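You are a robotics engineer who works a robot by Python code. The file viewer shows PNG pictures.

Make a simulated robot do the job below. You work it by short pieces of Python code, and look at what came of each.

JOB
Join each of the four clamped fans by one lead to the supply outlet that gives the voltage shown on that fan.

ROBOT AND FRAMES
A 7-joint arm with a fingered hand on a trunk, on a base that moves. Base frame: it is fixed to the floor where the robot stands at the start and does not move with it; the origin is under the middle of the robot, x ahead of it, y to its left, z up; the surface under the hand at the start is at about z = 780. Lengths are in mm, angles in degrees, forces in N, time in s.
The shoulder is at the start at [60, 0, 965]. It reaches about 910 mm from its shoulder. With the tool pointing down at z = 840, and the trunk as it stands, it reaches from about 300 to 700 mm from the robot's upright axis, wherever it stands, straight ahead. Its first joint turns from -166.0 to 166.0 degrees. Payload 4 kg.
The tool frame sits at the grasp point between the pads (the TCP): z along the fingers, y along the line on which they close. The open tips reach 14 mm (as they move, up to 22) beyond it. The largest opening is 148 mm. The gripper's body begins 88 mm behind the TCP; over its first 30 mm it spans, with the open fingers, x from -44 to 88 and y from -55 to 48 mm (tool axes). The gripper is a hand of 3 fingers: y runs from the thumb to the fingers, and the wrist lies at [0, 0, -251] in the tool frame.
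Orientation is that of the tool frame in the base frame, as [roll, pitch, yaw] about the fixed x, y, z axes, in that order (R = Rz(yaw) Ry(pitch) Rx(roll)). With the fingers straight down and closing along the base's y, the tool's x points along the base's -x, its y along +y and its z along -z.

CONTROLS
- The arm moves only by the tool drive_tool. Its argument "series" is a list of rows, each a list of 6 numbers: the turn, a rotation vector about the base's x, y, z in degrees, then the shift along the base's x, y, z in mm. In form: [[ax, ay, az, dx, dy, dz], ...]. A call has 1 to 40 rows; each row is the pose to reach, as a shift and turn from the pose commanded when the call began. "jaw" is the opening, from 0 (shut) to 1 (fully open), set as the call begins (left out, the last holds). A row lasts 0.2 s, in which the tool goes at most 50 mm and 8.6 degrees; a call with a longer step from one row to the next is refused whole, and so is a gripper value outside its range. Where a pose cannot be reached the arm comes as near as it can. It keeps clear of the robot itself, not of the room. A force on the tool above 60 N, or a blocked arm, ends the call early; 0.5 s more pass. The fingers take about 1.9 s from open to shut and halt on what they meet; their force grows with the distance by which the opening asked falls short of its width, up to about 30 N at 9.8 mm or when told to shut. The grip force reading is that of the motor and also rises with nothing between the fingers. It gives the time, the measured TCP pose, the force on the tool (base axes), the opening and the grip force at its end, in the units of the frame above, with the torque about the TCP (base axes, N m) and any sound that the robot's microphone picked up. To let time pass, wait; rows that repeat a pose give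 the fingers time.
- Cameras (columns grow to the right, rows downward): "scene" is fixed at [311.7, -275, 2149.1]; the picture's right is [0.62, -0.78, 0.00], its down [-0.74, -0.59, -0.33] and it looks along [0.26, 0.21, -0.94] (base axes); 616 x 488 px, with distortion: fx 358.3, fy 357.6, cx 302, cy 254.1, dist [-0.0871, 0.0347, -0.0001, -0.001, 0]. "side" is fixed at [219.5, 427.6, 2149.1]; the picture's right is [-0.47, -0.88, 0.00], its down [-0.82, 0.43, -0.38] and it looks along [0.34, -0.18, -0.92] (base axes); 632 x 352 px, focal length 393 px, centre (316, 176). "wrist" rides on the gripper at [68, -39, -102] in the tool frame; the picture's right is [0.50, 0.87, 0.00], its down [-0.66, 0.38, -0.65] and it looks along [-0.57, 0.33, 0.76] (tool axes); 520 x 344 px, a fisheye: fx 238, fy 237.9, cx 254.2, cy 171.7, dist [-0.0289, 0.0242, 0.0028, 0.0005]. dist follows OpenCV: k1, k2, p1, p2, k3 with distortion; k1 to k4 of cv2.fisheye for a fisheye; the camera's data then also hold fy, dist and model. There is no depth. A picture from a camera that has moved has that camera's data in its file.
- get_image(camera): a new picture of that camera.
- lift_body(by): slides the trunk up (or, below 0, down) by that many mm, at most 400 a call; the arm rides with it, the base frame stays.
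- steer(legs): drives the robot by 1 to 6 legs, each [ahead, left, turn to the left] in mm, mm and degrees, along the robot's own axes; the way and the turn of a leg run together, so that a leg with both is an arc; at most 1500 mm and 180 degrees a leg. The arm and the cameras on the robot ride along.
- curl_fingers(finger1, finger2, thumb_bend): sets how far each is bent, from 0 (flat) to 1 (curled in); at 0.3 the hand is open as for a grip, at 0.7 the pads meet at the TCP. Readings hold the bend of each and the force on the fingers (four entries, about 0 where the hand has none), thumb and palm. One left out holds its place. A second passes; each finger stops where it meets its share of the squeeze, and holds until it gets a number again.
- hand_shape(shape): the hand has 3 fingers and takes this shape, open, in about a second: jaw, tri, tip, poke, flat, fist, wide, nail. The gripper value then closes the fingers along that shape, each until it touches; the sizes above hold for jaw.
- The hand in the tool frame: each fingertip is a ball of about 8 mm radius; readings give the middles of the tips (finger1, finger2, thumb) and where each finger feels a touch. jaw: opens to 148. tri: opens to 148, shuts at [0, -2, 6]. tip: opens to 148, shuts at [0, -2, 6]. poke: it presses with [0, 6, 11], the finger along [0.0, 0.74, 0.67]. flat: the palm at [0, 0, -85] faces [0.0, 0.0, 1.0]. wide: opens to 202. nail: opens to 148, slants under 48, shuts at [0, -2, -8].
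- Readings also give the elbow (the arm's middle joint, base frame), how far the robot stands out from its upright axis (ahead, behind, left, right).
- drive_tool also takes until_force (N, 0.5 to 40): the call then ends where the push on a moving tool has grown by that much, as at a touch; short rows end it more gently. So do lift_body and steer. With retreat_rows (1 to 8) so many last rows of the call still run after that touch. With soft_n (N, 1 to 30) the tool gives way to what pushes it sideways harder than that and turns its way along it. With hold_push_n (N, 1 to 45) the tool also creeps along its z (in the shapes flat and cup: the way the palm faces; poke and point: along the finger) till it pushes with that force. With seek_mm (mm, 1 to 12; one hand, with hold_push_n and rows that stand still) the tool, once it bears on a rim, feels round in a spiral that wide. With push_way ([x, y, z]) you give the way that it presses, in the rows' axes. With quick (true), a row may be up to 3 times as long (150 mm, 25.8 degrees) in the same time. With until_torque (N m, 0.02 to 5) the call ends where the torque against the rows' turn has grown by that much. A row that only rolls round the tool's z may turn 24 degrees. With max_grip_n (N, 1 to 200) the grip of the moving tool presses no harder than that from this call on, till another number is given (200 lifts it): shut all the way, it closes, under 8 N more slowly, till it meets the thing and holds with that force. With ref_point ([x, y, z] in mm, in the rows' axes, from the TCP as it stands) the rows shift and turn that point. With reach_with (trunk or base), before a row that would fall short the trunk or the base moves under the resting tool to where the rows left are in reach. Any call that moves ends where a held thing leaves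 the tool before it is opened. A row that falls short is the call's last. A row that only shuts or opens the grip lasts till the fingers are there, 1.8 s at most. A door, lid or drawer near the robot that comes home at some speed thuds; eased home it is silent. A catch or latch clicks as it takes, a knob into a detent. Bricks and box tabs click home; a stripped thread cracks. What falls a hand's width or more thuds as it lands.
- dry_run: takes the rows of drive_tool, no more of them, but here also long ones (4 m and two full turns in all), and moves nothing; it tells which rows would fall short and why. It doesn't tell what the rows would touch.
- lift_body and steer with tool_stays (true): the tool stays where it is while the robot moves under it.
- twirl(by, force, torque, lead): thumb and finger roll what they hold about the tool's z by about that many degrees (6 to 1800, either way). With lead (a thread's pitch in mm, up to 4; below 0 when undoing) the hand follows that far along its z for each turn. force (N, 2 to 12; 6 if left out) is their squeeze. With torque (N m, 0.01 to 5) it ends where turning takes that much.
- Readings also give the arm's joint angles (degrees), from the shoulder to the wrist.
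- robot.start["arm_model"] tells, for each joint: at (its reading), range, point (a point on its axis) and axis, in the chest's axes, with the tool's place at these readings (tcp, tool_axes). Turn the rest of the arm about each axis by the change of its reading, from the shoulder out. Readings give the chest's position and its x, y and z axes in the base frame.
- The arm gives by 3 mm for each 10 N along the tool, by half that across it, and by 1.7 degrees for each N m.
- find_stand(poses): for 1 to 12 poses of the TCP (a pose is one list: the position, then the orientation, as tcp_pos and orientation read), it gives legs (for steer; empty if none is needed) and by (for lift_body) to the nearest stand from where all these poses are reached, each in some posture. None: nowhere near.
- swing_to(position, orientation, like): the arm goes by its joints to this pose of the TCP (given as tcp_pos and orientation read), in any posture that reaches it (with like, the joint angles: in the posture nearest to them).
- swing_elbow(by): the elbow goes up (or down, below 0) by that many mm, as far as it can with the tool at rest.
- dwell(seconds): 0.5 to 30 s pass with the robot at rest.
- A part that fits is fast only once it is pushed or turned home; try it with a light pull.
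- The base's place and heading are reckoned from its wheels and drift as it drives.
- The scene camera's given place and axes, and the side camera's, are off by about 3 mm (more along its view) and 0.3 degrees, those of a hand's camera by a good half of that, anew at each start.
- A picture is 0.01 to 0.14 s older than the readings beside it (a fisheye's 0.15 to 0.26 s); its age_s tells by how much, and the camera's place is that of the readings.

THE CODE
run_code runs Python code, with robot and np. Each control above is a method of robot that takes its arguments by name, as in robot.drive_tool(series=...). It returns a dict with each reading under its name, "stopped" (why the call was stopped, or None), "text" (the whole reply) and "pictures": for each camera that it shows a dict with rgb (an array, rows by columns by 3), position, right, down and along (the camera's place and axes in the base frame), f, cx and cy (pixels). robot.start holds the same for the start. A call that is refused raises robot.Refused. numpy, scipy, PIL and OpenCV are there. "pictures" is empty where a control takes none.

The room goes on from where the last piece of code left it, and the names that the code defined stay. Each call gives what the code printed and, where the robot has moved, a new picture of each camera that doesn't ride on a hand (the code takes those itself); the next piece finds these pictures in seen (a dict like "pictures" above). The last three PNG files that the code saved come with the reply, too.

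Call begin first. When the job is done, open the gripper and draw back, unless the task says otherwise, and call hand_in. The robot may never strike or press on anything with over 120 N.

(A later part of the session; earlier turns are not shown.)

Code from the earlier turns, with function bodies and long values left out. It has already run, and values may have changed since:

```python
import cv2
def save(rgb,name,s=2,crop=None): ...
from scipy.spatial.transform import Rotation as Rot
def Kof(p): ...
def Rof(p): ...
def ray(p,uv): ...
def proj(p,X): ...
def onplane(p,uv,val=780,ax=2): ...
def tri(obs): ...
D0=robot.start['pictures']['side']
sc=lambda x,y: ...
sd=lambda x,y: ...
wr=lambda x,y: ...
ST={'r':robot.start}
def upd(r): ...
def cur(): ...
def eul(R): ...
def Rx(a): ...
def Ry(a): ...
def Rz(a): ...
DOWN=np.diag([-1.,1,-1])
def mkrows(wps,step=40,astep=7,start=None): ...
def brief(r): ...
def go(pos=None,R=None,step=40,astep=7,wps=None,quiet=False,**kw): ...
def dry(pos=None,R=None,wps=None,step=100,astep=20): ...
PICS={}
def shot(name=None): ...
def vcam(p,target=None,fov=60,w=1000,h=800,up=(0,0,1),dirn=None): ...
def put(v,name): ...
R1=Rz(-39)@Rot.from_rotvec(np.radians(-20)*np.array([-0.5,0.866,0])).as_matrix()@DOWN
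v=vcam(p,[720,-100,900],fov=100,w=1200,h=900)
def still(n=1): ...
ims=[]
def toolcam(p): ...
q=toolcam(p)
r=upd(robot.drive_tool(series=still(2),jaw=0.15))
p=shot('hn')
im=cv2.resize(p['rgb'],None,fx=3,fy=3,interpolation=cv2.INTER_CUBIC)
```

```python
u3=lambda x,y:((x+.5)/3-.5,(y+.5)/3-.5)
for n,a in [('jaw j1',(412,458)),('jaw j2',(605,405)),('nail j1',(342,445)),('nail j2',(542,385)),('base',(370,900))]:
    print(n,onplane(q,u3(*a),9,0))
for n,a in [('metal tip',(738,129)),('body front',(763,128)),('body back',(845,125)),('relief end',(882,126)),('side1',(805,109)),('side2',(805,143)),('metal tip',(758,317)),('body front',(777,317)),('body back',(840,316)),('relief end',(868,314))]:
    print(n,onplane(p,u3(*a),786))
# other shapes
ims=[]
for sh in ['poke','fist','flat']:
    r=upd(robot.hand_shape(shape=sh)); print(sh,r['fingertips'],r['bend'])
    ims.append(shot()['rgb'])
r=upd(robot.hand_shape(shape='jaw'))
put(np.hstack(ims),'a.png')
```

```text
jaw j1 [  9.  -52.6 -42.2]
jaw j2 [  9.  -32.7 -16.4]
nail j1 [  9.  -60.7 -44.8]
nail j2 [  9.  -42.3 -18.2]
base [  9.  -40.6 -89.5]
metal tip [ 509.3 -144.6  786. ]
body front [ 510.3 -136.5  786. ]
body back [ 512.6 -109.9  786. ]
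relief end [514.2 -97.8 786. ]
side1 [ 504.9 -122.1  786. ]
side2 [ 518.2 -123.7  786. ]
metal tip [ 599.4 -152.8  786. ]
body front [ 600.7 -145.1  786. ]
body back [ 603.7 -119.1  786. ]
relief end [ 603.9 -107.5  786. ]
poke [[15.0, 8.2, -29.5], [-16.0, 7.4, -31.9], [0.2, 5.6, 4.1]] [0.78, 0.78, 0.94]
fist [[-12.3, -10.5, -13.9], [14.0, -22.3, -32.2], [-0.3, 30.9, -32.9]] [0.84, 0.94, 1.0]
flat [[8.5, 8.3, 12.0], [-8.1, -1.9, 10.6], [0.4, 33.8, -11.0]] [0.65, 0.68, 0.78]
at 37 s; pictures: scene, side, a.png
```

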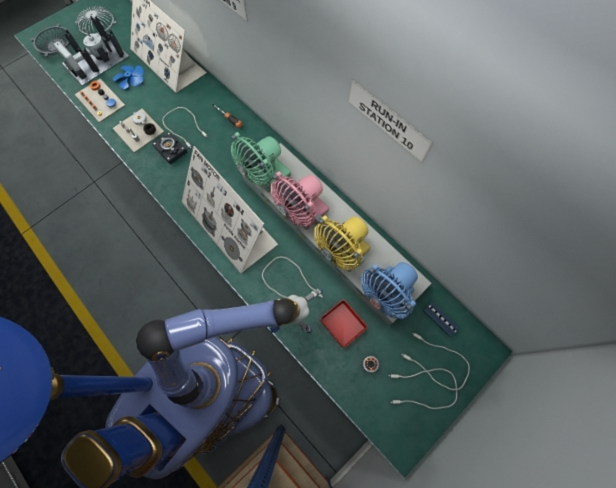

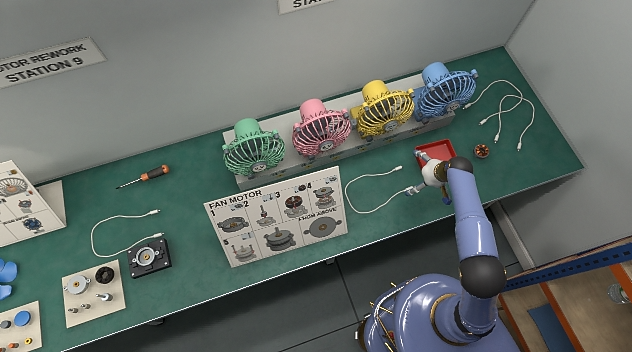

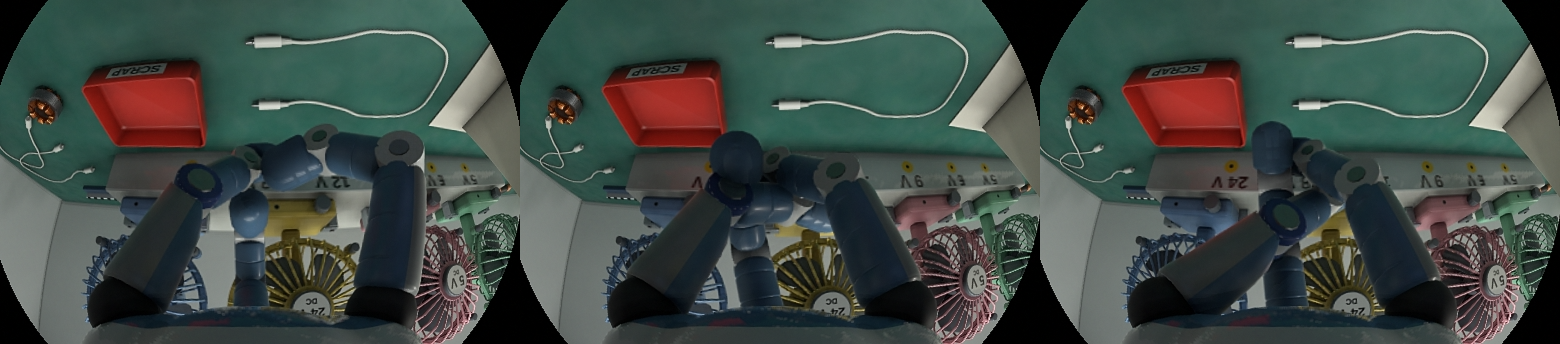

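```python
RA=-9.0; RO=np.array([726.6,-46.1,0.])
def W(u,v=None,z=None):
    a=np.array([u,v,z],float) if v is not None else np.array(u,float)
    return RO+a@Rz(RA).T
def L(X): return (np.array(X,float)-RO)@Rz(RA)
def RT(head,tilt,spin): return Rz(RA+head)@Ry(-tilt)@DOWN@Rz(spin)
def settle(s=0.5): return upd(robot.dwell(seconds=s))
ims=[]
for n,(pos,R) in {'a1':(W(-150,-60,930),RT(0,40,30)),'a2':(W(-150,-200,930),RT(0,40,30)),'a3':(W(-150,-330,930),RT(0,35,30))}.items():
    d=robot.dry_run(series=mkrows([(pos,R)],100,20)); print(d['text'][:200])
    go(pos,R); settle(); p=shot(n); print(L(ST['r']['elbow']),ST['r']['joint angles'])
    save(p['rgb'][::-1,::-1],n+'.png',2.5)
```

```text
every row is in reach
fingertips at the last pose, as now bent (base frame): [[556.0, -6.0, 900.0], [635.0, -88.0, 977.0], [535.0, -143.0, 899.0]]
t 38.2 pos [571.2, -79.2, 931.4] ori [157.3, 33.9, 134.1] F [0.0, 0.4, 0.7] w 147.8 gf 0.1 stop: None
[-585.8   -2.7 1290.3] [-43.9, 12.7, -58.3, 120.7, 45.2, 16.2, -100.7]
every row is in reach
fingertips at the last pose, as now bent (base frame): [[530.0, -145.0, 899.0], [612.0, -230.0, 978.0], [509.0, -285.0, 899.0]]
t 40.0 pos [544.4, -224.3, 928.9] ori [157.0, 33.8, 134.1] F [0.1, -1.1, 0.4] w 147.8 gf 0.0 stop: None
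[-547.6  -45.2 1282.2] [-10.4, 16.1, -47.8, 115.9, 65.3, 29.6, -135.9]
every row is in reach
fingertips at the last pose, as now bent (base frame): [[510.0, -269.0, 903.0], [599.0, -355.0, 973.0], [488.0, -409.0, 903.0]]
t 41.7 pos [531.7, -346.0, 931.8] ori [160.6, 29.7, 136.0] F [0.3, 1.0, -0.1] w 147.8 gf 0.0 stop: None
[-474.3  -81.5 1243.1] [7.2, 30.6, -50.8, 96.7, 63.9, 50.7, -137.1]
at 42 s; pictures: scene, side, a1.png, a2.png, a3.png
```

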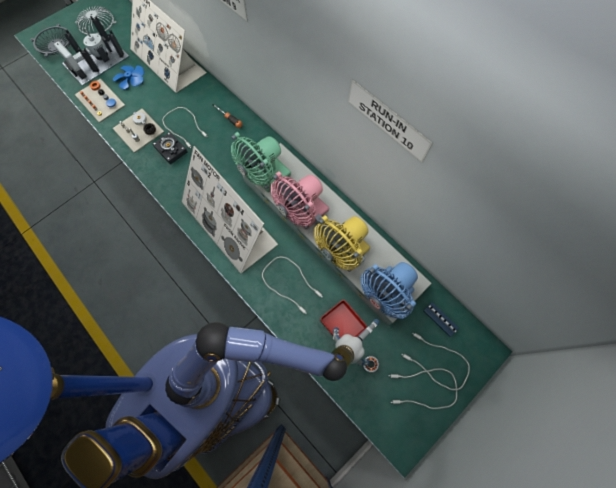

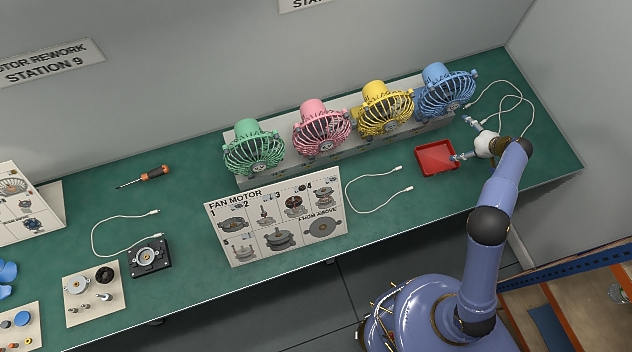

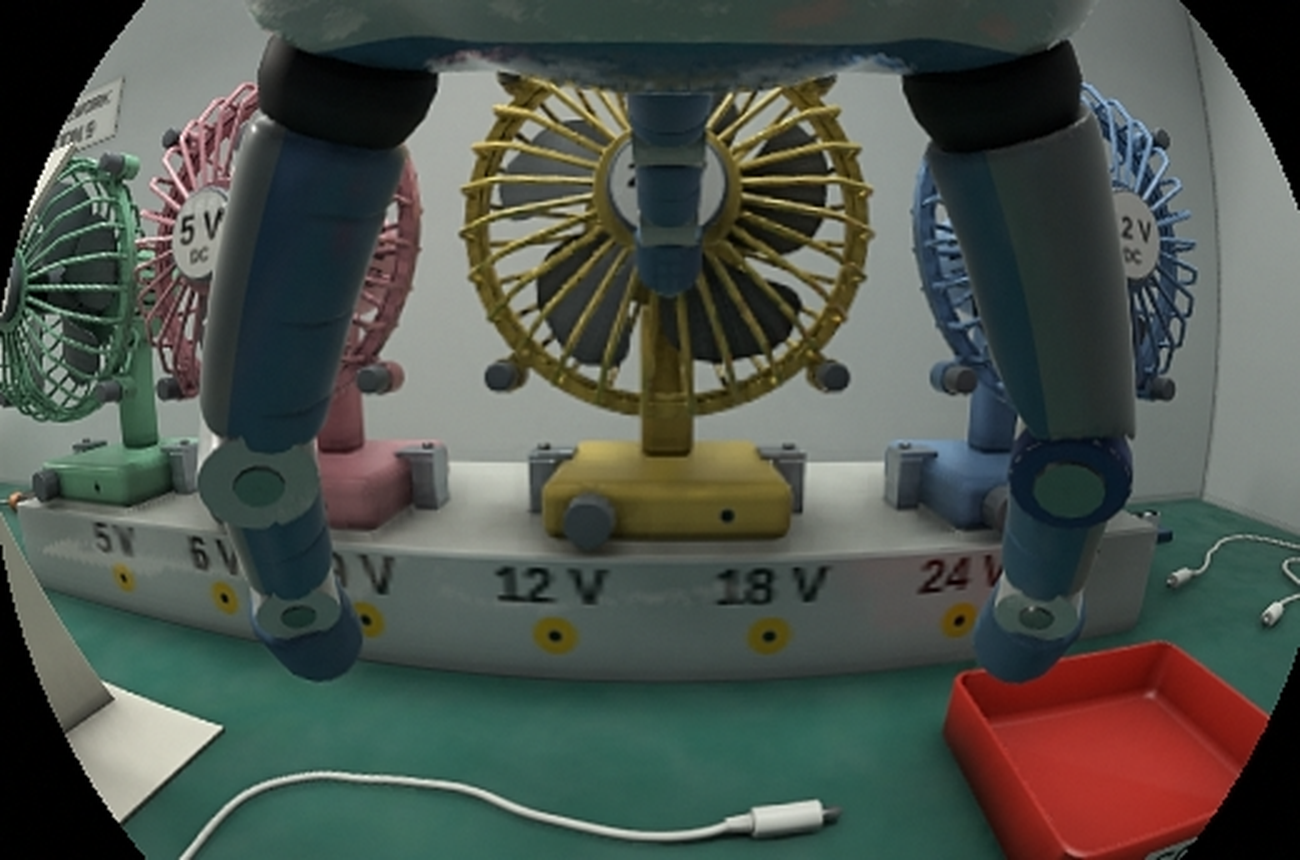

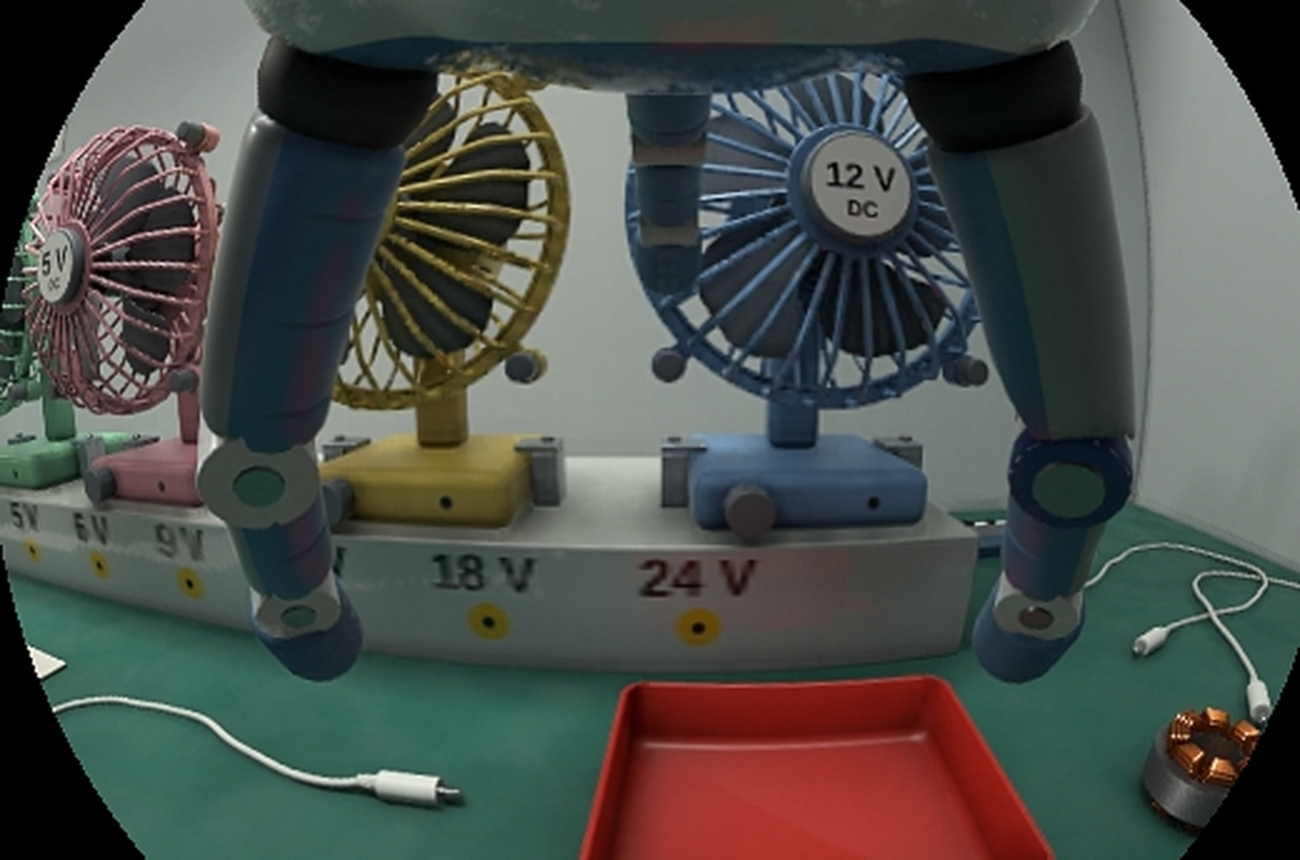

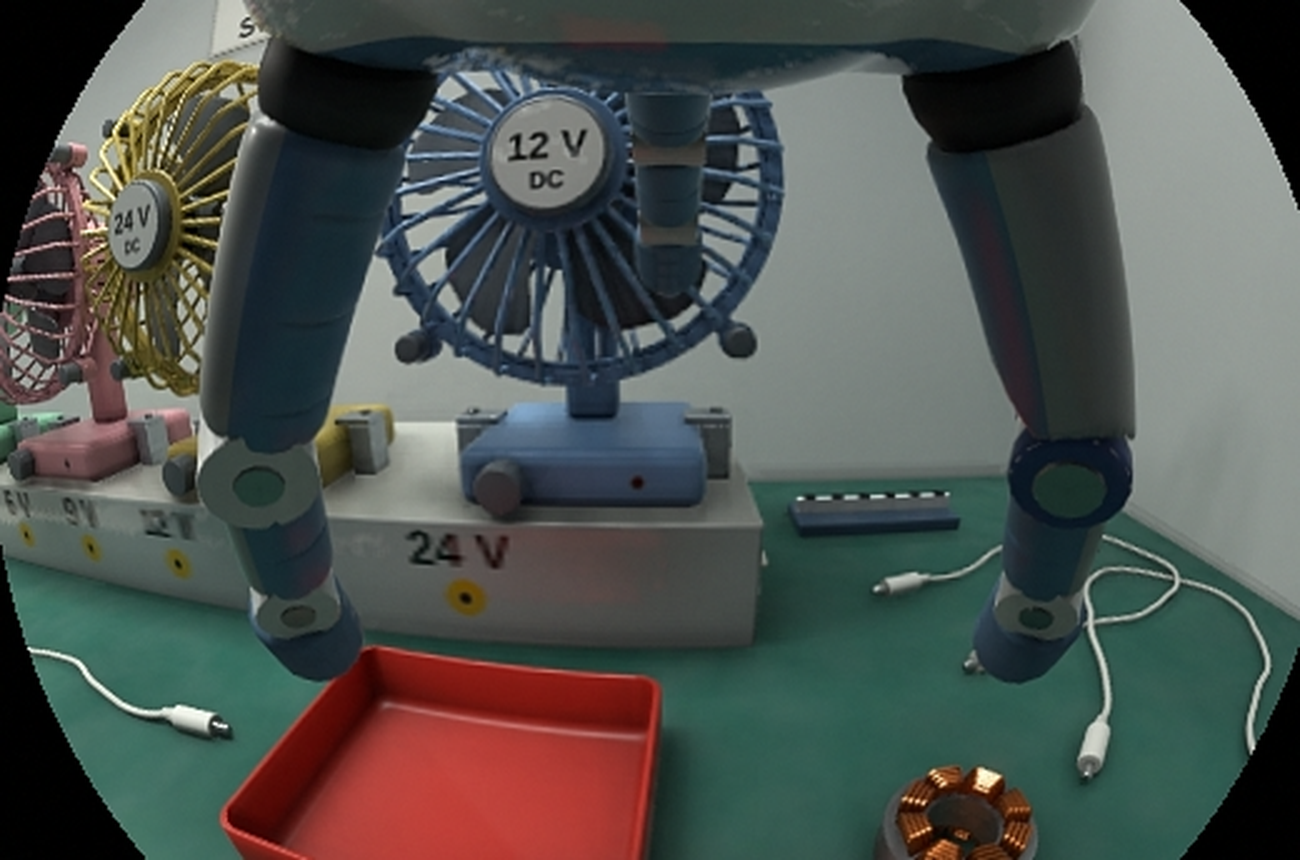

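```python
def fl(x,y,s=2.5): return (519-((x+.5)/s-.5),343-((y+.5)/s-.5))
def darkc(p,uv,rad=3.0):
    g=p['rgb'].astype(float).mean(2); uv=np.array(uv,float)
    for it in range(4):
        x0,y0=int(round(uv[0])),int(round(uv[1])); n=int(rad+3)
        X,Y=np.meshgrid(np.arange(x0-n,x0+n+1),np.arange(y0-n,y0+n+1)); G=g[Y,X]; d=np.hypot(X-uv[0],Y-uv[1])
        bg=np.median(G[(d>rad)&(d<rad+1.5)]); w=np.clip(bg-G-0.15*(bg-G[d<rad].min()),0,None)*np.clip(rad+.5-d,0,1)
        uv=np.array([(w*X).sum(),(w*Y).sum()])/w.sum()
    return uv
F={'o5':{'a1':(123,577),'a2':(32,550)},'o6':{'a1':(224,597),'a2':(99,565),'a3':(27,534)},'o9':{'a1':(366,619),'a2':(189,583),'a3':(92,547)},
'o12':{'a1':(555,636),'a3':(178,563)},'o18':{'a1':(768,636),'a2':(488,622)},'o24':{'a1':(959,620),'a2':(698,628),'a3':(465,597)},
'jY':{'a1':(727,516),'a2':(446,503)},'jB':{'a2':(874,502),'a3':(637,483)},'jP':{'a2':(163,487),'a3':(68,464)},'jG':{'a1':(97,487),'a2':(17,472)}}
for k,d in F.items():
    X,res=tri([(PICS[n],darkc(PICS[n],fl(*uv),2.5)) for n,uv in d.items()]); print(k,L(X),res)
G={'hubB':{'a2':(860,185),'a3':(546,156)},'knobB':{'a2':(750,513),'a3':(497,487)},'railTR':{'a1':(1153,518),'a2':(975,531),'a3':(762,522)},'railBR':{'a2':(962,646),'a3':(751,645)},
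'trayBL':{'a1':(958,677),'a2':(628,686),'a3':(366,650)},'trayBR':{'a1':(1168,645),'a2':(938,679),'a3':(657,681)},'signbase':{'a1':(222,728),'a2':(65,663)},'screwB':{'a2':(667,366),'a3':(411,346)},
'plugA1':{'a1':(820,815),'a2':(438,791),'a3':(212,724)}}
for k,d in G.items():
    X,res=tri([(PICS[n],fl(*uv)) for n,uv in d.items()]); print(k,L(X),res)
for k,X in {'signTR':[621.1,137.6,1051.9],'signBR':[477.7,165.3,790.7],'signTL':onplane(D0,(205,203),1050),'signBL':onplane(D0,(233,267),785),'tableFR':[276.4,-757.8,780],'tableFL':[714.3,2067,780],'robot':[0,0,0],'corner':[872.7,-836.7,799]}.items(): print(k,L(X))
```

```text
o5 [ -3.1 331.7 809.6] [array([ 0.1, -0.4]), array([-0.1,  0.3])]
o6 [ -0.6 223.9 808.7] [array([ 0.2, -0.3]), array([-0.3,  0.3]), array([ 0.1, -0.1])]
o9 [ -1.5 111.7 809.4] [array([ 0.2, -0.3]), array([-0.4,  0.4]), array([ 0.2, -0.1])]
o12 [ -0.5   0.8 809.1] [array([-0. , -0.2]), array([-0. ,  0.1])]
o18 [  -2.  -110.1  809.6] [array([ 0. , -0.4]), array([-0. ,  0.4])]
o24 [  -0.7 -221.4  809.1] [array([ 0. , -0.4]), array([-0.1,  0.5]), array([ 0. , -0.1])]
jY [ 12.9 -87.4 871.6] [array([ 0. , -0.4]), array([-0. ,  0.3])]
jB [  14.2 -315.   871.1] [array([0. , 0.1]), array([-0. , -0.1])]
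jP [ 18.1 145.8 869.6] [array([0. , 0.2]), array([-0. , -0.2])]
jG [ 11.7 364.  871.5] [array([ 0. , -0.4]), array([-0. ,  0.3])]
hubB [ -44.4 -284.1 1020.6] [array([-0. , -0.6]), array([0.1, 0.6])]
knobB [   2.  -245.9  871.6] [array([0.1, 0.8]), array([-0.1, -0.8])]
railTR [   6.9 -377.6  854.8] [array([-0.2, -1.9]), array([-0. ,  0.6]), array([0.1, 1.8])]
railBR [  -7.9 -374.1  787.9] [array([-0.1, -0.5]), array([0.1, 0.6])]
trayBL [ -62.5 -189.6  813. ] [array([ 0.4, -0.6]), array([-0.9,  0.3]), array([0.5, 0.3])]
trayBR [ -71.3 -325.3  812.9] [array([0.3, 0.2]), array([-0.4,  0.4]), array([ 0.2, -0.7])]
signbase [-90.4 161.3 782.8] [array([ 0.1, -0.4]), array([-0.1,  0.3])]
screwB [   4.2 -205.1  942.9] [array([0.1, 0.5]), array([-0.1, -0.5])]
plugA1 [-111.  -115.4  786.9] [array([ 0.2, -0.1]), array([-0.3,  0.7]), array([ 0.2, -0.5])]
signTR [-132.9  164.9 1051.9]
signBR [-278.9  169.9  790.7]
signTL [-118.7  577.  1050. ]
signBL [-266.6  583.3  785. ]
tableFR [-333.3 -773.4  780. ]
tableFL [-342.7 2085.2  780. ]
robot [-724.9  -68.1    0. ]
corner [ 268. -758.  799.]
at 42 s; pictures: none, as the robot has not moved
```

```python
pos,R=W(-200,-20,940),RT(70,30,30)
d=dry(wps=[(W(-200,-150,960),RT(0,30,30)),(pos,R)])
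if 'every row' in d['text']:
    go(wps=[(W(-200,-150,960),RT(0,30,30)),(pos,R)]); settle(); p=shot('s1'); print(L(ST['r']['elbow']),ST['r']['joint angles'])
    save(p['rgb'][::-1,::-1],'a.png',2.5)
```

```text
every row is in reach
fingertips at the last pose, as now bent (base frame): [[445.0, -26.0, 913.0], [559.0, 32.0, 975.0], [569.0, -96.0, 914.0]]
t 45.7 pos [524.0, -33.5, 938.8] ori [164.3, 25.5, -152.6] F [-0.4, 0.1, 0.1] w 147.8 gf 0.1 stop: None
[-527.6  -18.6 1271.8] [-18.3, 20.7, -46.5, 103.2, 48.6, 69.0, -167.9]
at 46 s; pictures: scene, side, a.png
```

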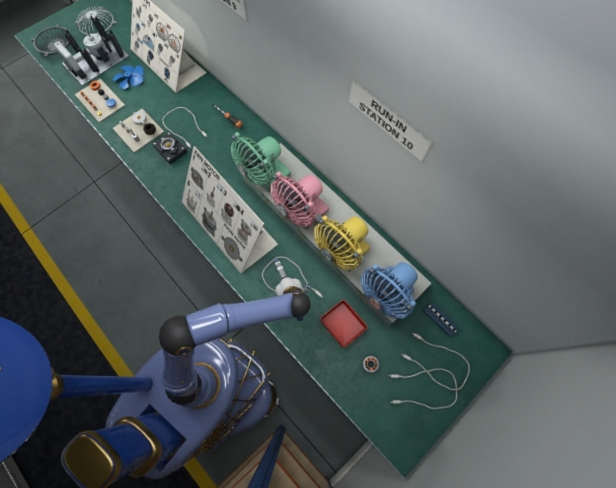

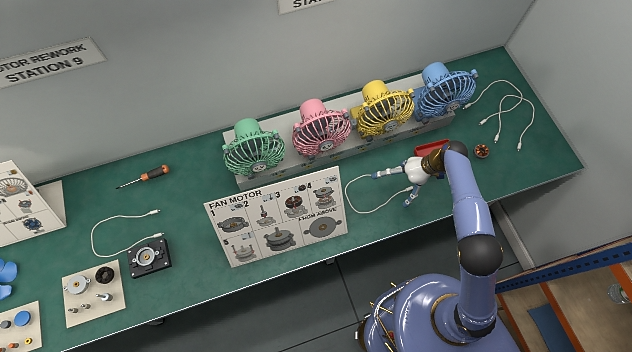

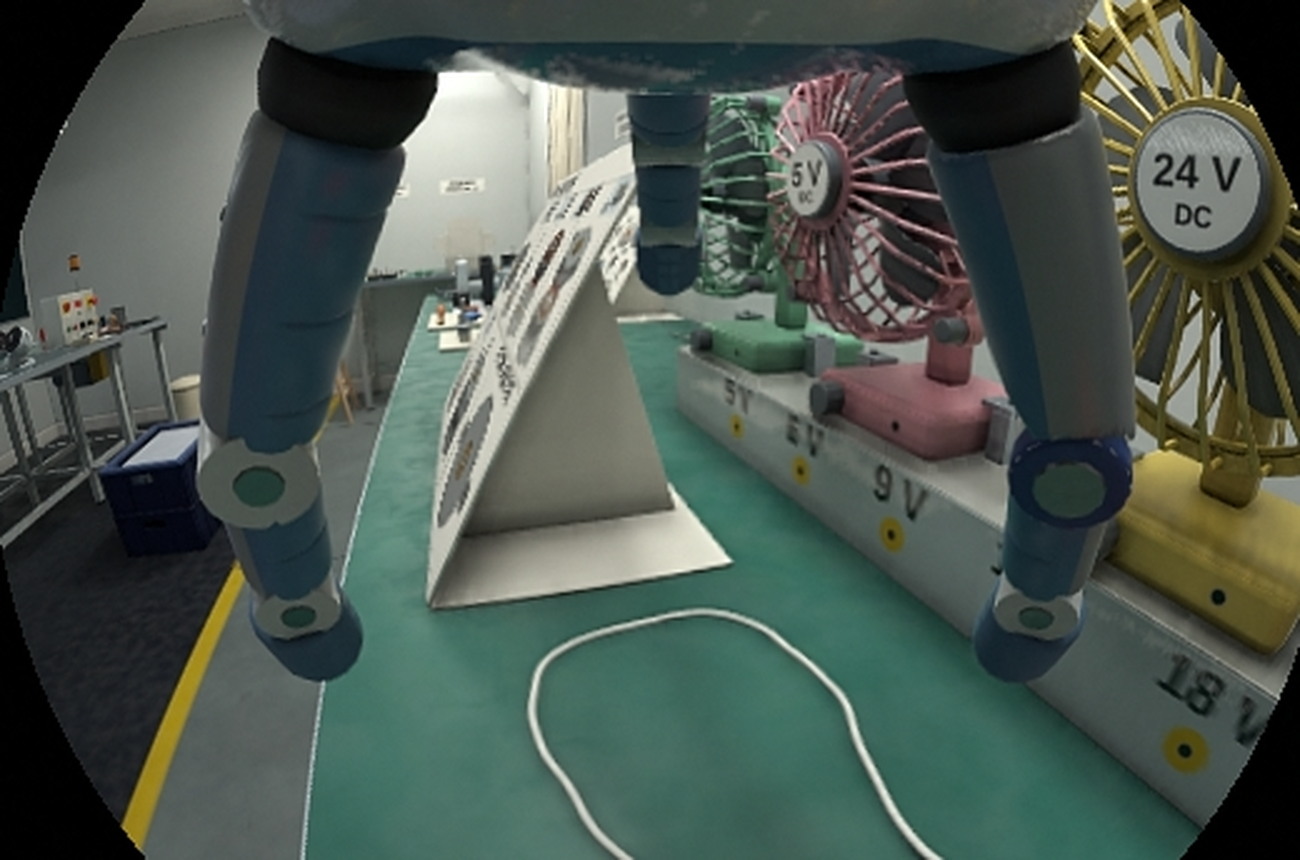

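```python
go(W(-230,-80,930),RT(0,10,30)); 
for b in [0.5,0.58,0.62,0.66,0.7,0.74,0.78,0.85,1.0]:
    r=upd(robot.curl_fingers(finger1=b)); print('f1',b,r['fingertips'],r['bend'])
r=upd(robot.curl_fingers(finger1=0.3))
for b in [0.5,0.58,0.62,0.66,0.7,0.74,0.78,0.85,1.0]:
    r=upd(robot.curl_fingers(thumb_bend=b)); print('th',b,r['fingertips'],r['bend'])
r=upd(robot.curl_fingers(thumb_bend=0.3))
for b in [0.2,0.1,0.0,0.3]:
    r=upd(robot.curl_fingers(finger2=b)); print('f2',b,r['fingertips'],r['bend'])
print(r['text'])
```

```text
t 48.9 pos [485.8, -86.2, 930.8] ori [174.8, 8.8, 140.3] F [0.0, -0.5, 0.3] w 147.8 gf 0.1 stop: None
f1 0.5 [[43.2, 24.6, 7.5], [-71.0, 41.2, 6.5], [-0.3, -81.8, 5.9]] [0.47, 0.3, 0.3]
f1 0.58 [[27.7, 15.5, 5.5], [-71.0, 41.2, 6.5], [-0.3, -81.8, 5.9]] [0.57, 0.3, 0.31]
f1 0.62 [[20.5, 11.1, 6.3], [-71.0, 41.2, 6.5], [-0.3, -81.8, 5.9]] [0.62, 0.3, 0.31]
f1 0.66 [[13.3, 7.3, 6.0], [-71.0, 41.2, 6.5], [-0.3, -81.8, 5.9]] [0.66, 0.3, 0.31]
f1 0.7 [[6.6, 3.7, 6.2], [-71.0, 41.2, 6.5], [-0.3, -81.8, 5.9]] [0.7, 0.3, 0.31]
f1 0.74 [[0.6, -0.5, 0.8], [-71.0, 41.2, 6.5], [-0.3, -81.8, 5.9]] [0.74, 0.3, 0.32]
f1 0.78 [[-3.4, -2.2, -4.8], [-71.0, 41.2, 6.5], [-0.3, -81.8, 5.9]] [0.78, 0.3, 0.32]
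f1 0.85 [[-11.4, -7.8, -17.2], [-71.0, 41.2, 6.5], [-0.3, -81.8, 5.9]] [0.85, 0.3, 0.32]
f1 1.0 [[-18.0, -11.0, -43.0], [-71.0, 41.2, 6.5], [-0.3, -81.8, 5.9]] [0.99, 0.3, 0.31]
th 0.5 [[63.8, 35.9, 8.4], [-71.0, 41.2, 6.5], [-0.1, -45.2, 5.3]] [0.35, 0.3, 0.43]
th 0.58 [[70.8, 40.5, 6.4], [-71.0, 41.2, 6.5], [0.2, -31.0, 5.2]] [0.3, 0.3, 0.57]
th 0.62 [[70.8, 40.5, 6.4], [-71.0, 41.2, 6.5], [0.2, -22.7, 5.7]] [0.3, 0.3, 0.62]
th 0.66 [[70.8, 40.5, 6.4], [-71.0, 41.2, 6.5], [0.3, -15.0, 6.1]] [0.3, 0.3, 0.67]
th 0.7 [[70.8, 40.5, 6.4], [-71.0, 41.2, 6.5], [0.3, -8.6, 7.1]] [0.3, 0.3, 0.7]
th 0.74 [[70.8, 40.5, 6.4], [-71.0, 41.2, 6.5], [-0.1, -1.0, 1.7]] [0.3, 0.3, 0.74]
th 0.78 [[70.8, 40.5, 6.4], [-71.0, 41.2, 6.5], [0.0, 6.1, -2.7]] [0.3, 0.3, 0.78]
th 0.85 [[70.8, 40.5, 6.4], [-71.0, 41.2, 6.5], [0.6, 16.0, -13.0]] [0.3, 0.3, 0.85]
th 1.0 [[70.8, 40.5, 6.4], [-71.0, 41.2, 6.5], [-1.0, 28.0, -40.5]] [0.3, 0.3, 1.0]
f2 0.2 [[70.8, 40.5, 6.4], [-80.8, 47.0, 0.4], [0.5, -83.1, 5.7]] [0.3, 0.2, 0.3]
f2 0.1 [[70.8, 40.5, 6.4], [-90.2, 51.9, -7.5], [0.5, -83.1, 5.7]] [0.3, 0.1, 0.19]
f2 0.0 [[70.8, 40.5, 6.4], [-98.7, 57.4, -13.3], [0.5, -83.1, 5.7]] [0.3, 0.0, 0.15]
f2 0.3 [[70.8, 40.5, 6.4], [-71.3, 41.1, 6.1], [0.5, -83.1, 5.7]] [0.3, 0.29, 0.26]
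time_s: 72.6
tcp_pos: [485.8, -86.0, 930.8]
orientation: [175.0, 8.8, 140.5]
wrist_force: [-0.5, 0.8, 0.1]
mean force: [0.12, 0.2, 0.0]
wrist_torque: [-0.02, 0.01, -0.02]
grip_width: 126.9
grip_force: 0.1
shape: fingers
bend: [0.3, 0.29, 0.26]
finger forces: [0.1, 0.0, 0.1, 0.0, 0.0, 0.1]
fingertips: [[70.8, 40.5, 6.4], [-71.3, 41.1, 6.1], [0.5, -83.1, 5.7]]
joint angles: [-49.0, 21.4, -73.5, 108.8, 27.3, 57.3, -85.9]
elbow: [174.3, 73.6, 1277.3]
trunk travel left (down, up): [-400.0, 190.0]
robot x, y, heading: [2.1, -0.3, 0.1]
stands out: [578.0, 285.0, 310.0, 261.0]
chest position: [-1.4, 0.7, 964.0]
chest axes: [[1.0, 0.0, -0.0001], [0.0, 1.0, -0.0001], [0.0001, 0.0001, 1.0]]
at 73 s; pictures: scene, side
```

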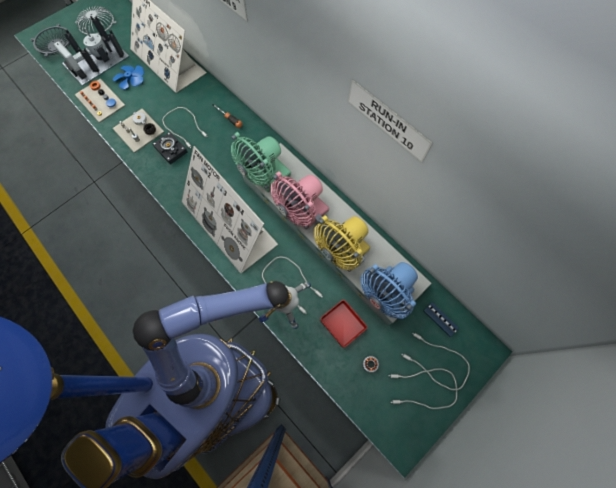

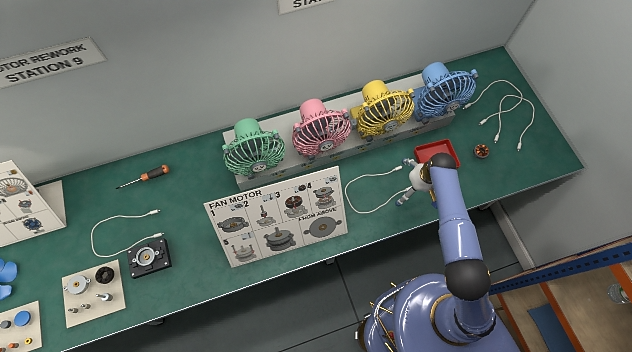

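```python
r=upd(robot.hand_shape(shape='jaw')); r=upd(robot.drive_tool(series=still(1),jaw=0.35))
def safe_go(pos=None,R=None,wps=None,**kw):
    d=robot.dry_run(series=mkrows(wps or [(pos,R)],kw.get('step',40),kw.get('astep',7)))
    if 'every row is in reach' not in d['text']:
        print('DRY:',d['text']); raise RuntimeError('not reachable')
    return go(pos,R,wps=wps,**kw)
def info():
    r=ST['r']; p,R=cur(); print('L tcp',L(p),'elbow',L(r['elbow']),'wrist',L(p-251*R[:,2]),'q',r['joint angles'],'base',r['robot x, y, heading'])
safe_go(wps=[(W(-200,-60,920),RT(0,20,90)),(W(-150,-60,900),RT(0,40,150)),(W(-110,-60,880),RT(0,60,150))]); settle(); info()
p=shot('c1'); save(p['rgb'],'a.png',2.5)
```

```text
t 80.4 pos [608.4, -90.3, 880.2] ori [139.1, -48.7, 39.8] F [-0.7, 0.6, -0.1] w 52.9 gf 0.1 stop: None
L tcp [-110.   -62.7  880.5] elbow [-502.9  143.4 1182.4] wrist [-327.7  -62.8 1005.5] q [-50.5, 48.2, -74.3, 130.9, 143.2, 47.0, -53.1] base [2.1, -0.3, 0.1]
at 81 s; pictures: scene, side, a.png
```

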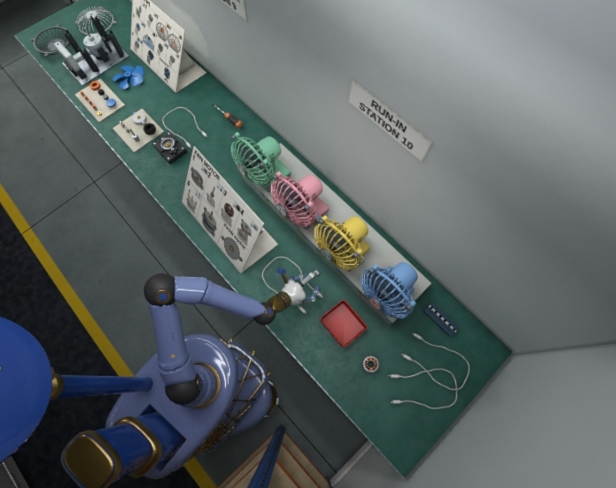

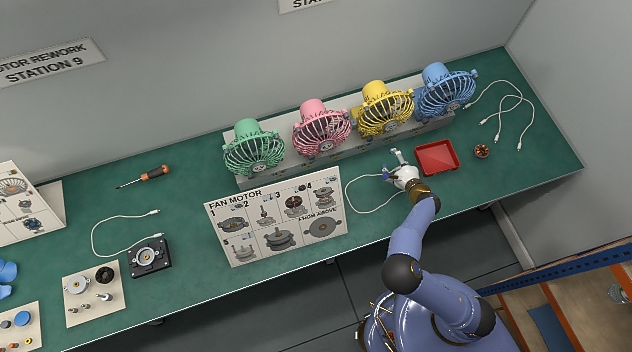

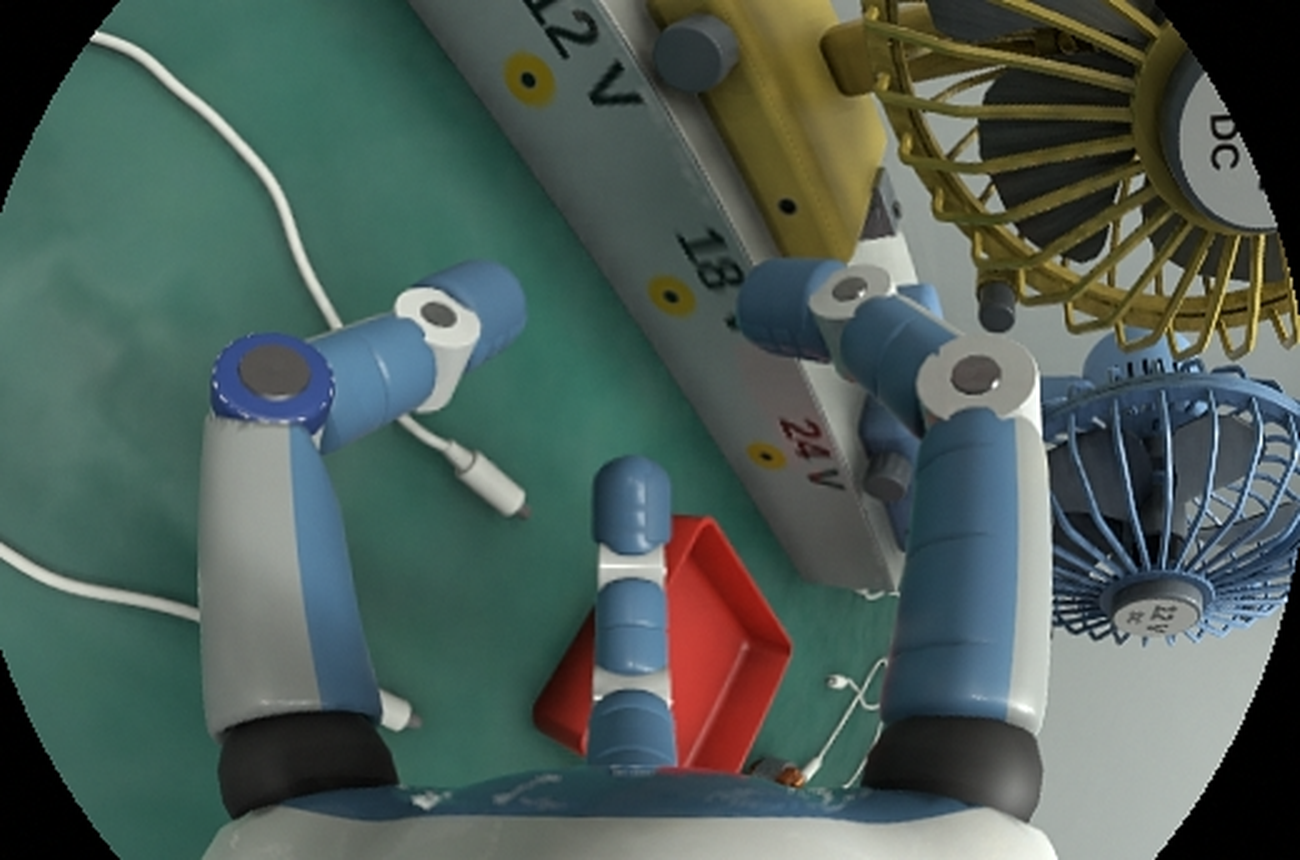

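```python
views={'c2':(W(-70,-110,860),RT(0,60,150)),'c3':(W(-70,0,860),RT(0,60,150)),'c4':(W(-90,-40,875),RT(0,58,75)),'c5':(W(-90,-60,875),RT(0,60,210)),'c6':(W(-80,-60,870),RT(0,60,270)),'c7':(W(-80,-110,900),RT(0,65,270)),'c8':(W(-110,-90,900),RT(0,65,150))}
for n,(pos,R) in views.items():
    safe_go(pos,R); settle(); info(); shot(n)
names=list(views)
ims=[PICS[n]['rgb'] for n in names]+[PICS['c1']['rgb']]
put(np.vstack([np.hstack(ims[:3]),np.hstack(ims[3:6]),np.hstack(ims[6:]+[ims[0]*0])]),'a.png')
```

```text
t 81.7 pos [640.9, -140.4, 857.5] ori [139.1, -48.7, 40.1] F [-0.9, 1.0, 0.6] w 52.9 gf 0.1 stop: None
L tcp [ -70.  -106.7  857.8] elbow [-446.7  117.2 1156.3] wrist [-287.7 -106.4  982.6] q [-37.2, 53.7, -68.7, 122.5, 142.3, 51.6, -52.0] base [2.1, -0.3, 0.1]
t 83.2 pos [658.7, -36.3, 860.9] ori [139.2, -48.2, 40.1] F [-0.2, -0.3, 0.2] w 52.9 gf 0.0 stop: None
L tcp [-68.6  -1.1 861. ] elbow [-501.9  170.8 1154.6] wrist [-285.4   -1.4  987.4] q [-52.8, 52.9, -68.5, 121.6, 147.9, 37.4, -48.7] base [2.1, -0.3, 0.1]
t 86.3 pos [629.8, -73.1, 875.8] ori [122.6, 12.6, 89.0] F [-0.1, 0.0, -0.5] w 52.9 gf 0.1 stop: None
L tcp [-91.2 -40.1 875.4] elbow [-495.5  222.1 1058.6] wrist [-304.4  -40.2 1007.7] q [-55.8, 73.8, -88.9, 126.2, 136.5, 59.2, -97.9] base [2.1, -0.3, 0.1]
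t 91.2 pos [628.1, -94.3, 875.3] ori [-139.3, -48.6, -57.7] F [0.7, 0.4, -0.3] w 52.9 gf 0.1 stop: None
L tcp [-89.7 -63.  875.3] elbow [-496.    74.4 1227.7] wrist [-306.9  -64.6 1001.1] q [-36.9, 35.2, -55.3, 127.0, 151.1, 36.9, -12.9] base [2.1, -0.3, 0.1]
t 93.8 pos [638.9, -91.9, 869.3] ori [-120.3, 0.3, -99.2] F [0.1, 0.1, 0.1] w 52.9 gf 0.0 stop: None
L tcp [-79.7 -58.9 869.3] elbow [-489.3   32.6 1241.3] wrist [-296.2  -59.3  996.3] q [-25.0, 30.4, -39.8, 124.8, 159.4, 32.1, 33.5] base [2.1, -0.3, 0.1]
t 95.2 pos [628.3, -142.5, 901.4] ori [-114.8, 0.0, -99.2] F [0.1, -0.6, -0.6] w 52.9 gf 0.1 stop: None
L tcp [ -82.  -110.8  901. ] elbow [-491.4    6.7 1249.5] wrist [-309.8 -109.6 1006.3] q [-18.8, 28.1, -41.5, 126.4, 154.1, 39.8, 33.4] base [2.1, -0.3, 0.1]
t 99.7 pos [604.3, -115.7, 899.2] ori [132.8, -51.7, 45.2] F [-0.4, 0.1, 0.1] w 52.9 gf 0.0 stop: None
L tcp [-109.9  -87.7  899.2] elbow [-488.9  150.4 1163.3] wrist [-337.5  -88.6 1005.1] q [-48.4, 52.6, -78.3, 132.5, 146.1, 56.4, -53.1] base [2.1, -0.3, 0.1]
at 100 s; pictures: scene, side, a.png
```

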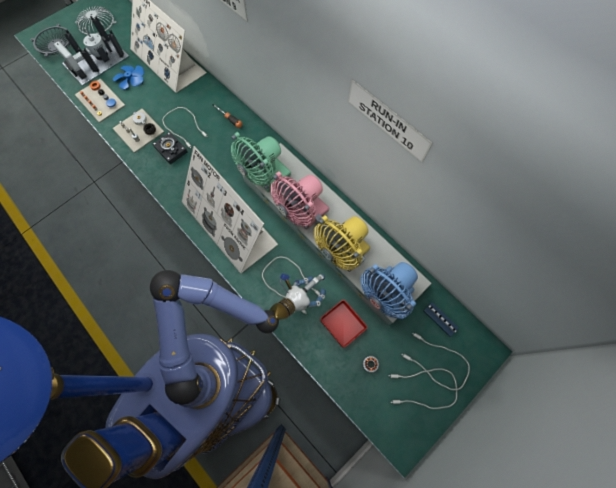

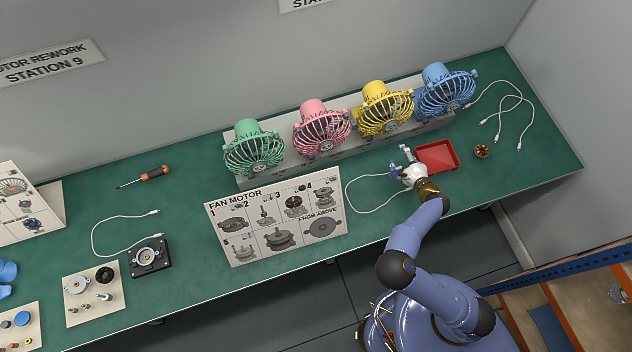

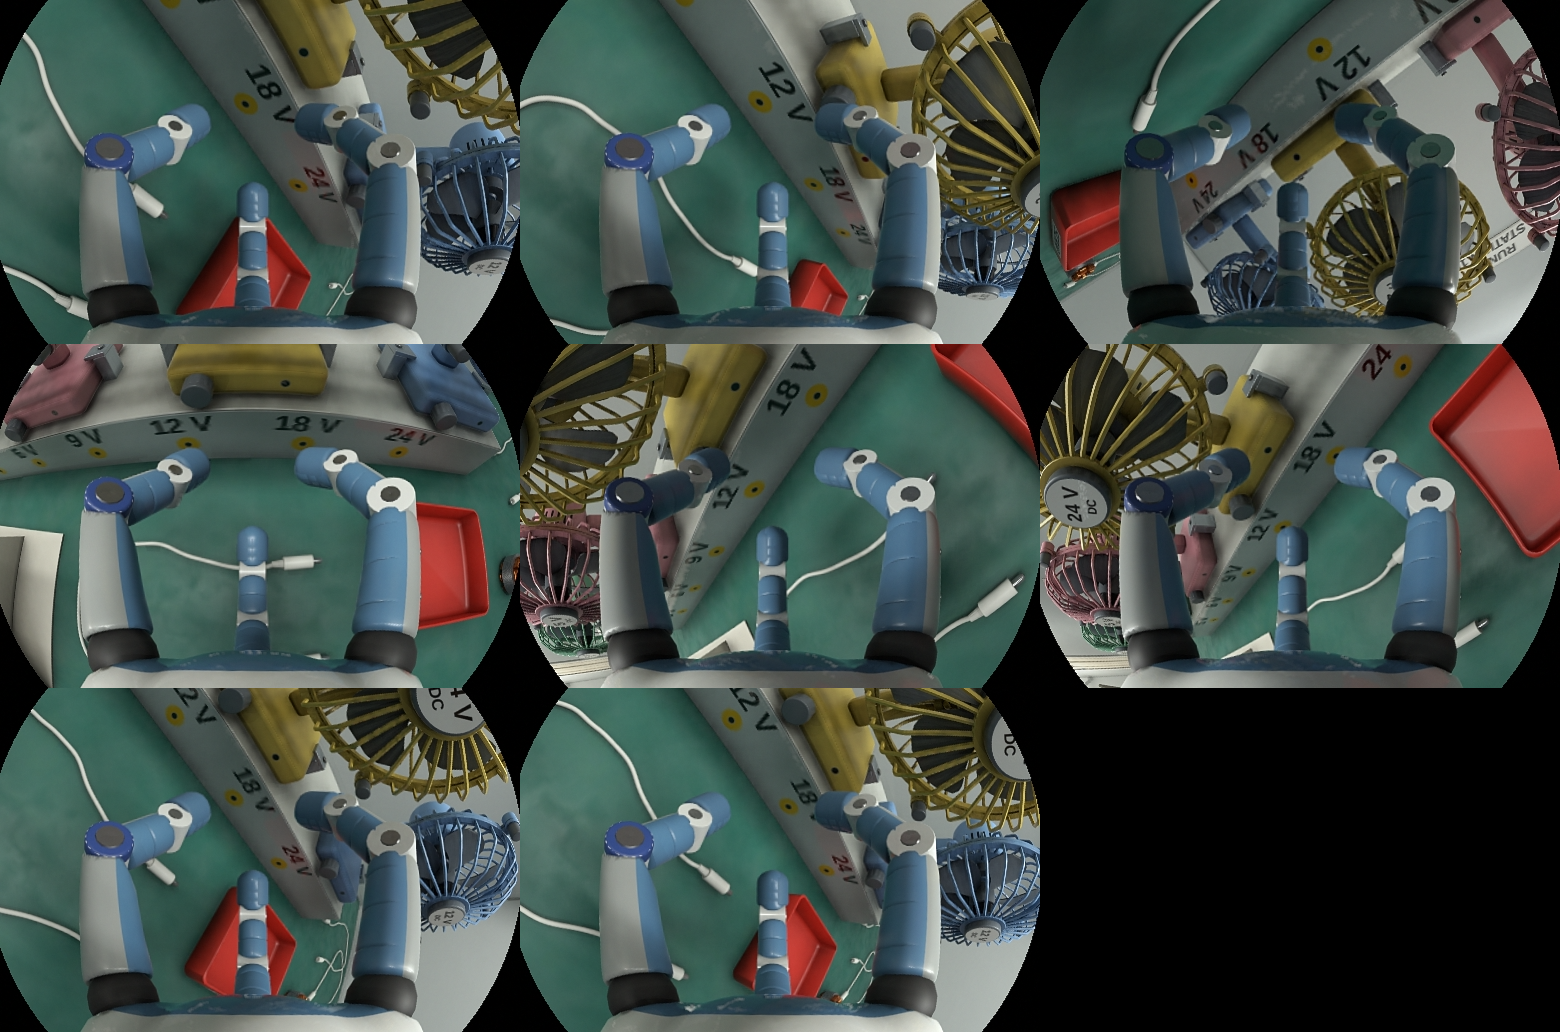

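```python
from scipy.optimize import least_squares
FP={'o5':W(0,332,809),'o6':W(0,222,809),'o9':W(0,111,809),'o12':W(0,0,809),'o18':W(0,-110.5,809),'o24':W(0,-221,809),'jY':W(13,-87,871.5),'jB':W(14,-315,871),'jP':W(14,140,871),'jG':W(13,364,871)}
VIS={'c1':['o12','o18','o24','jY'],'c2':['o18','o24','jY'],'c3':['o12','o18','jY'],'c4':['o12','jY','o24'],'c5':['jY','o12','o9','o24'],'c6':['o18','jY','o9'],'c7':['jY','o24'],'c8':['o12','o18','o24','jY'],'s1':['o5','o6','o9','o18','jY','jP'],'v1':['o24','o18','o12','jY','jB']}
def finddot(p,uv,d,search=5):
    g=cv2.GaussianBlur(p['rgb'].astype(np.float32).mean(2),(0,0),1.0); g2=cv2.GaussianBlur(p['rgb'].astype(np.float32).mean(2),(0,0),2.5)
    x0,y0=int(round(uv[0])),int(round(uv[1])); s=search
    D=(g/g2)[y0-s:y0+s+1,x0-s:x0+s+1]; i=np.unravel_index(D.argmin(),D.shape)
    return darkc(p,(x0-s+i[1],y0-s+i[0]),max(2.2,3.2*238/d+.8))
OBS=[]
for n,ks in VIS.items():
    for k in ks:
        p=PICS[n]; OBS.append((n,k,finddot(p,proj(p,FP[k]),np.linalg.norm(FP[k]-p['position']))))
for k,d in F.items():
    for n,uv in d.items(): OBS.append((n,k,darkc(PICS[n],fl(*uv),2.5)))
for n in ['c1','c2','c5','c7','a1','s1']:
    q=toolcam(PICS[n]); print(n,q['position'],q['along']*100,q['right']*100)
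QC=np.mean([toolcam(PICS[n])['position'] for n in VIS],0); QR=Rot.from_matrix([Rof(toolcam(PICS[n])) for n in VIS]).mean().as_matrix()
def corr(p,x):
    q=dict(p); Rg=Rof(p); Rt=Rg@QR.T
    Rn=Rt@Rot.from_rotvec(np.radians(x[3:6])).as_matrix()@QR
    q['position']=p['position']+Rt@x[:3]; q['right'],q['down'],q['along']=Rn.T
    return q
keys=list(FP); vn=sorted(set(o[0] for o in OBS))
def res(x):
    out=[]; cams={n:corr(PICS[n],x) for n in vn}
    for n,k,uv in OBS:
        i=keys.index(k); out+=list(proj(cams[n],x[6+3*i:9+3*i])-uv)
    return np.r_[out,x[:3]/2*.3,x[3:6]/.2*.3]
s=least_squares(res,np.r_[np.zeros(6),np.concatenate([FP[k] for k in keys])],loss='soft_l1',f_scale=.4)
print(np.round(s.x[:6],2).tolist(),np.sqrt(np.mean(s.fun[:-6]**2)))
for i,k in enumerate(keys): print(k,L(s.x[6+3*i:9+3*i]))
for (n,k,uv),e in zip(OBS,s.fun[:-6].reshape(-1,2)): print(n,k,e,end='; ')
```

```text
c1 [  66.7  -39.2 -101.1] [-56.7  32.7  75.6] [50.1 86.5  0.1]
c2 [  67.4  -37.7 -103.2] [-56.7  32.5  75.7] [50.  86.6  0.3]
c5 [  67.1  -39.9 -103.8] [-56.6  33.   75.6] [50.1 86.6 -0.3]
c7 [ 67.6 -39.9 -98.8] [-56.6  32.8  75.7] [50.2 86.5  0. ]
a1 [  65.6  -37.  -101.9] [-56.6  33.   75.6] [50.2 86.5 -0.2]
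s1 [  67.5  -39.1 -102.8] [-56.7  32.5  75.7] [49.9 86.6  0.1]
[0.07, 1.7, 2.61, 0.03, -0.03, -0.11] 0.5434792045477534
o5 [  1.2 336.5 806.2]
o6 [  1.2 225.  806.6]
o9 [ -0.6 112.4 807.6]
o12 [ -1.5   0.7 808.4]
o18 [  -1.5 -110.   808.7]
o24 [  -0.2 -220.8  808.4]
jY [ 14.6 -87.7 870.2]
jB [  13.3 -313.3  870.6]
jP [ 16.  141.6 868.7]
jG [ 13.5 365.5 869.4]
c1 o12 [ 0.6 -0.5]; c1 o18 [0.8 0.1]; c1 o24 [ 0.9 -0. ]; c1 jY [ 1.1 -0.1]; c2 o18 [-0.  -0.1]; c2 o24 [ 0.3 -0.5]; c2 jY [-0.3 -0.1]; c3 o12 [ 0.2 -0.5]; c3 o18 [ 0.3 -0.2]; c3 jY [ 0.1 -0.6]; c4 o12 [0.1 0.1]; c4 jY [0.  0.6]; c4 o24 [0.3 0.3]; c5 jY [-0.2  0.2]; c5 o12 [0.5 0.1]; c5 o9 [ 0.9 -0.6]; c5 o24 [-0.8  0.2]; c6 o18 [-0.4  0.6]; c6 jY [-1.  -0.2]; c6 o9 [-0.2  0.3]; c7 jY [0.7 0.7]; c7 o24 [1.5 0.7]; c8 o12 [-0.7  0.5]; c8 o18 [-0.6  0.3]; c8 o24 [-0.2 -0. ]; c8 jY [-0.8  0.2]; s1 o5 [0.3 0.1]; s1 o6 [0.2 0. ]; s1 o9 [ 0.3 -0. ]; s1 o18 [-0.1 -0.1]; s1 jY [-0.6 -0.3]; s1 jP [ 0.3 -0. ]; v1 o24 [0.8 0.1]; v1 o18 [ 1.2 -0.1]; v1 o12 [ 1.6 -0.2]; v1 jY [1.  0.2]; v1 jB [0.6 0.1]; a1 o5 [ 0.  -0.4]; a2 o5 [-0.4  0.4]; a1 o6 [ 0.1 -0.5]; a2 o6 [-0.4  0.4]; a3 o6 [0.  0.2]; a1 o9 [ 0.1 -0.7]; a2 o9 [-0.2  0.2]; a3 o9 [ 0.3 -0. ]; a1 o12 [-0.8 -0.9]; a3 o12 [0.6 0.2]; a1 o18 [-1.3 -0.8]; a2 o18 [-0.7  0.2]; a1 o24 [-1.1 -0.6]; a2 o24 [-0.9  0.3]; a3 o24 [-0.1  0. ]; a1 jY [-1.6 -0.5]; a2 jY [-1.2  0.3]; a2 jB [-0.8 -0. ]; a3 jB [ 0.1 -0.1]; a2 jP [-0.4  0.1]; a3 jP [ 0. -0.]; a1 jG [ 0.  -0.3]; a2 jG [-0.1  0.5];
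at 100 s; pictures: none, as the robot has not moved
```

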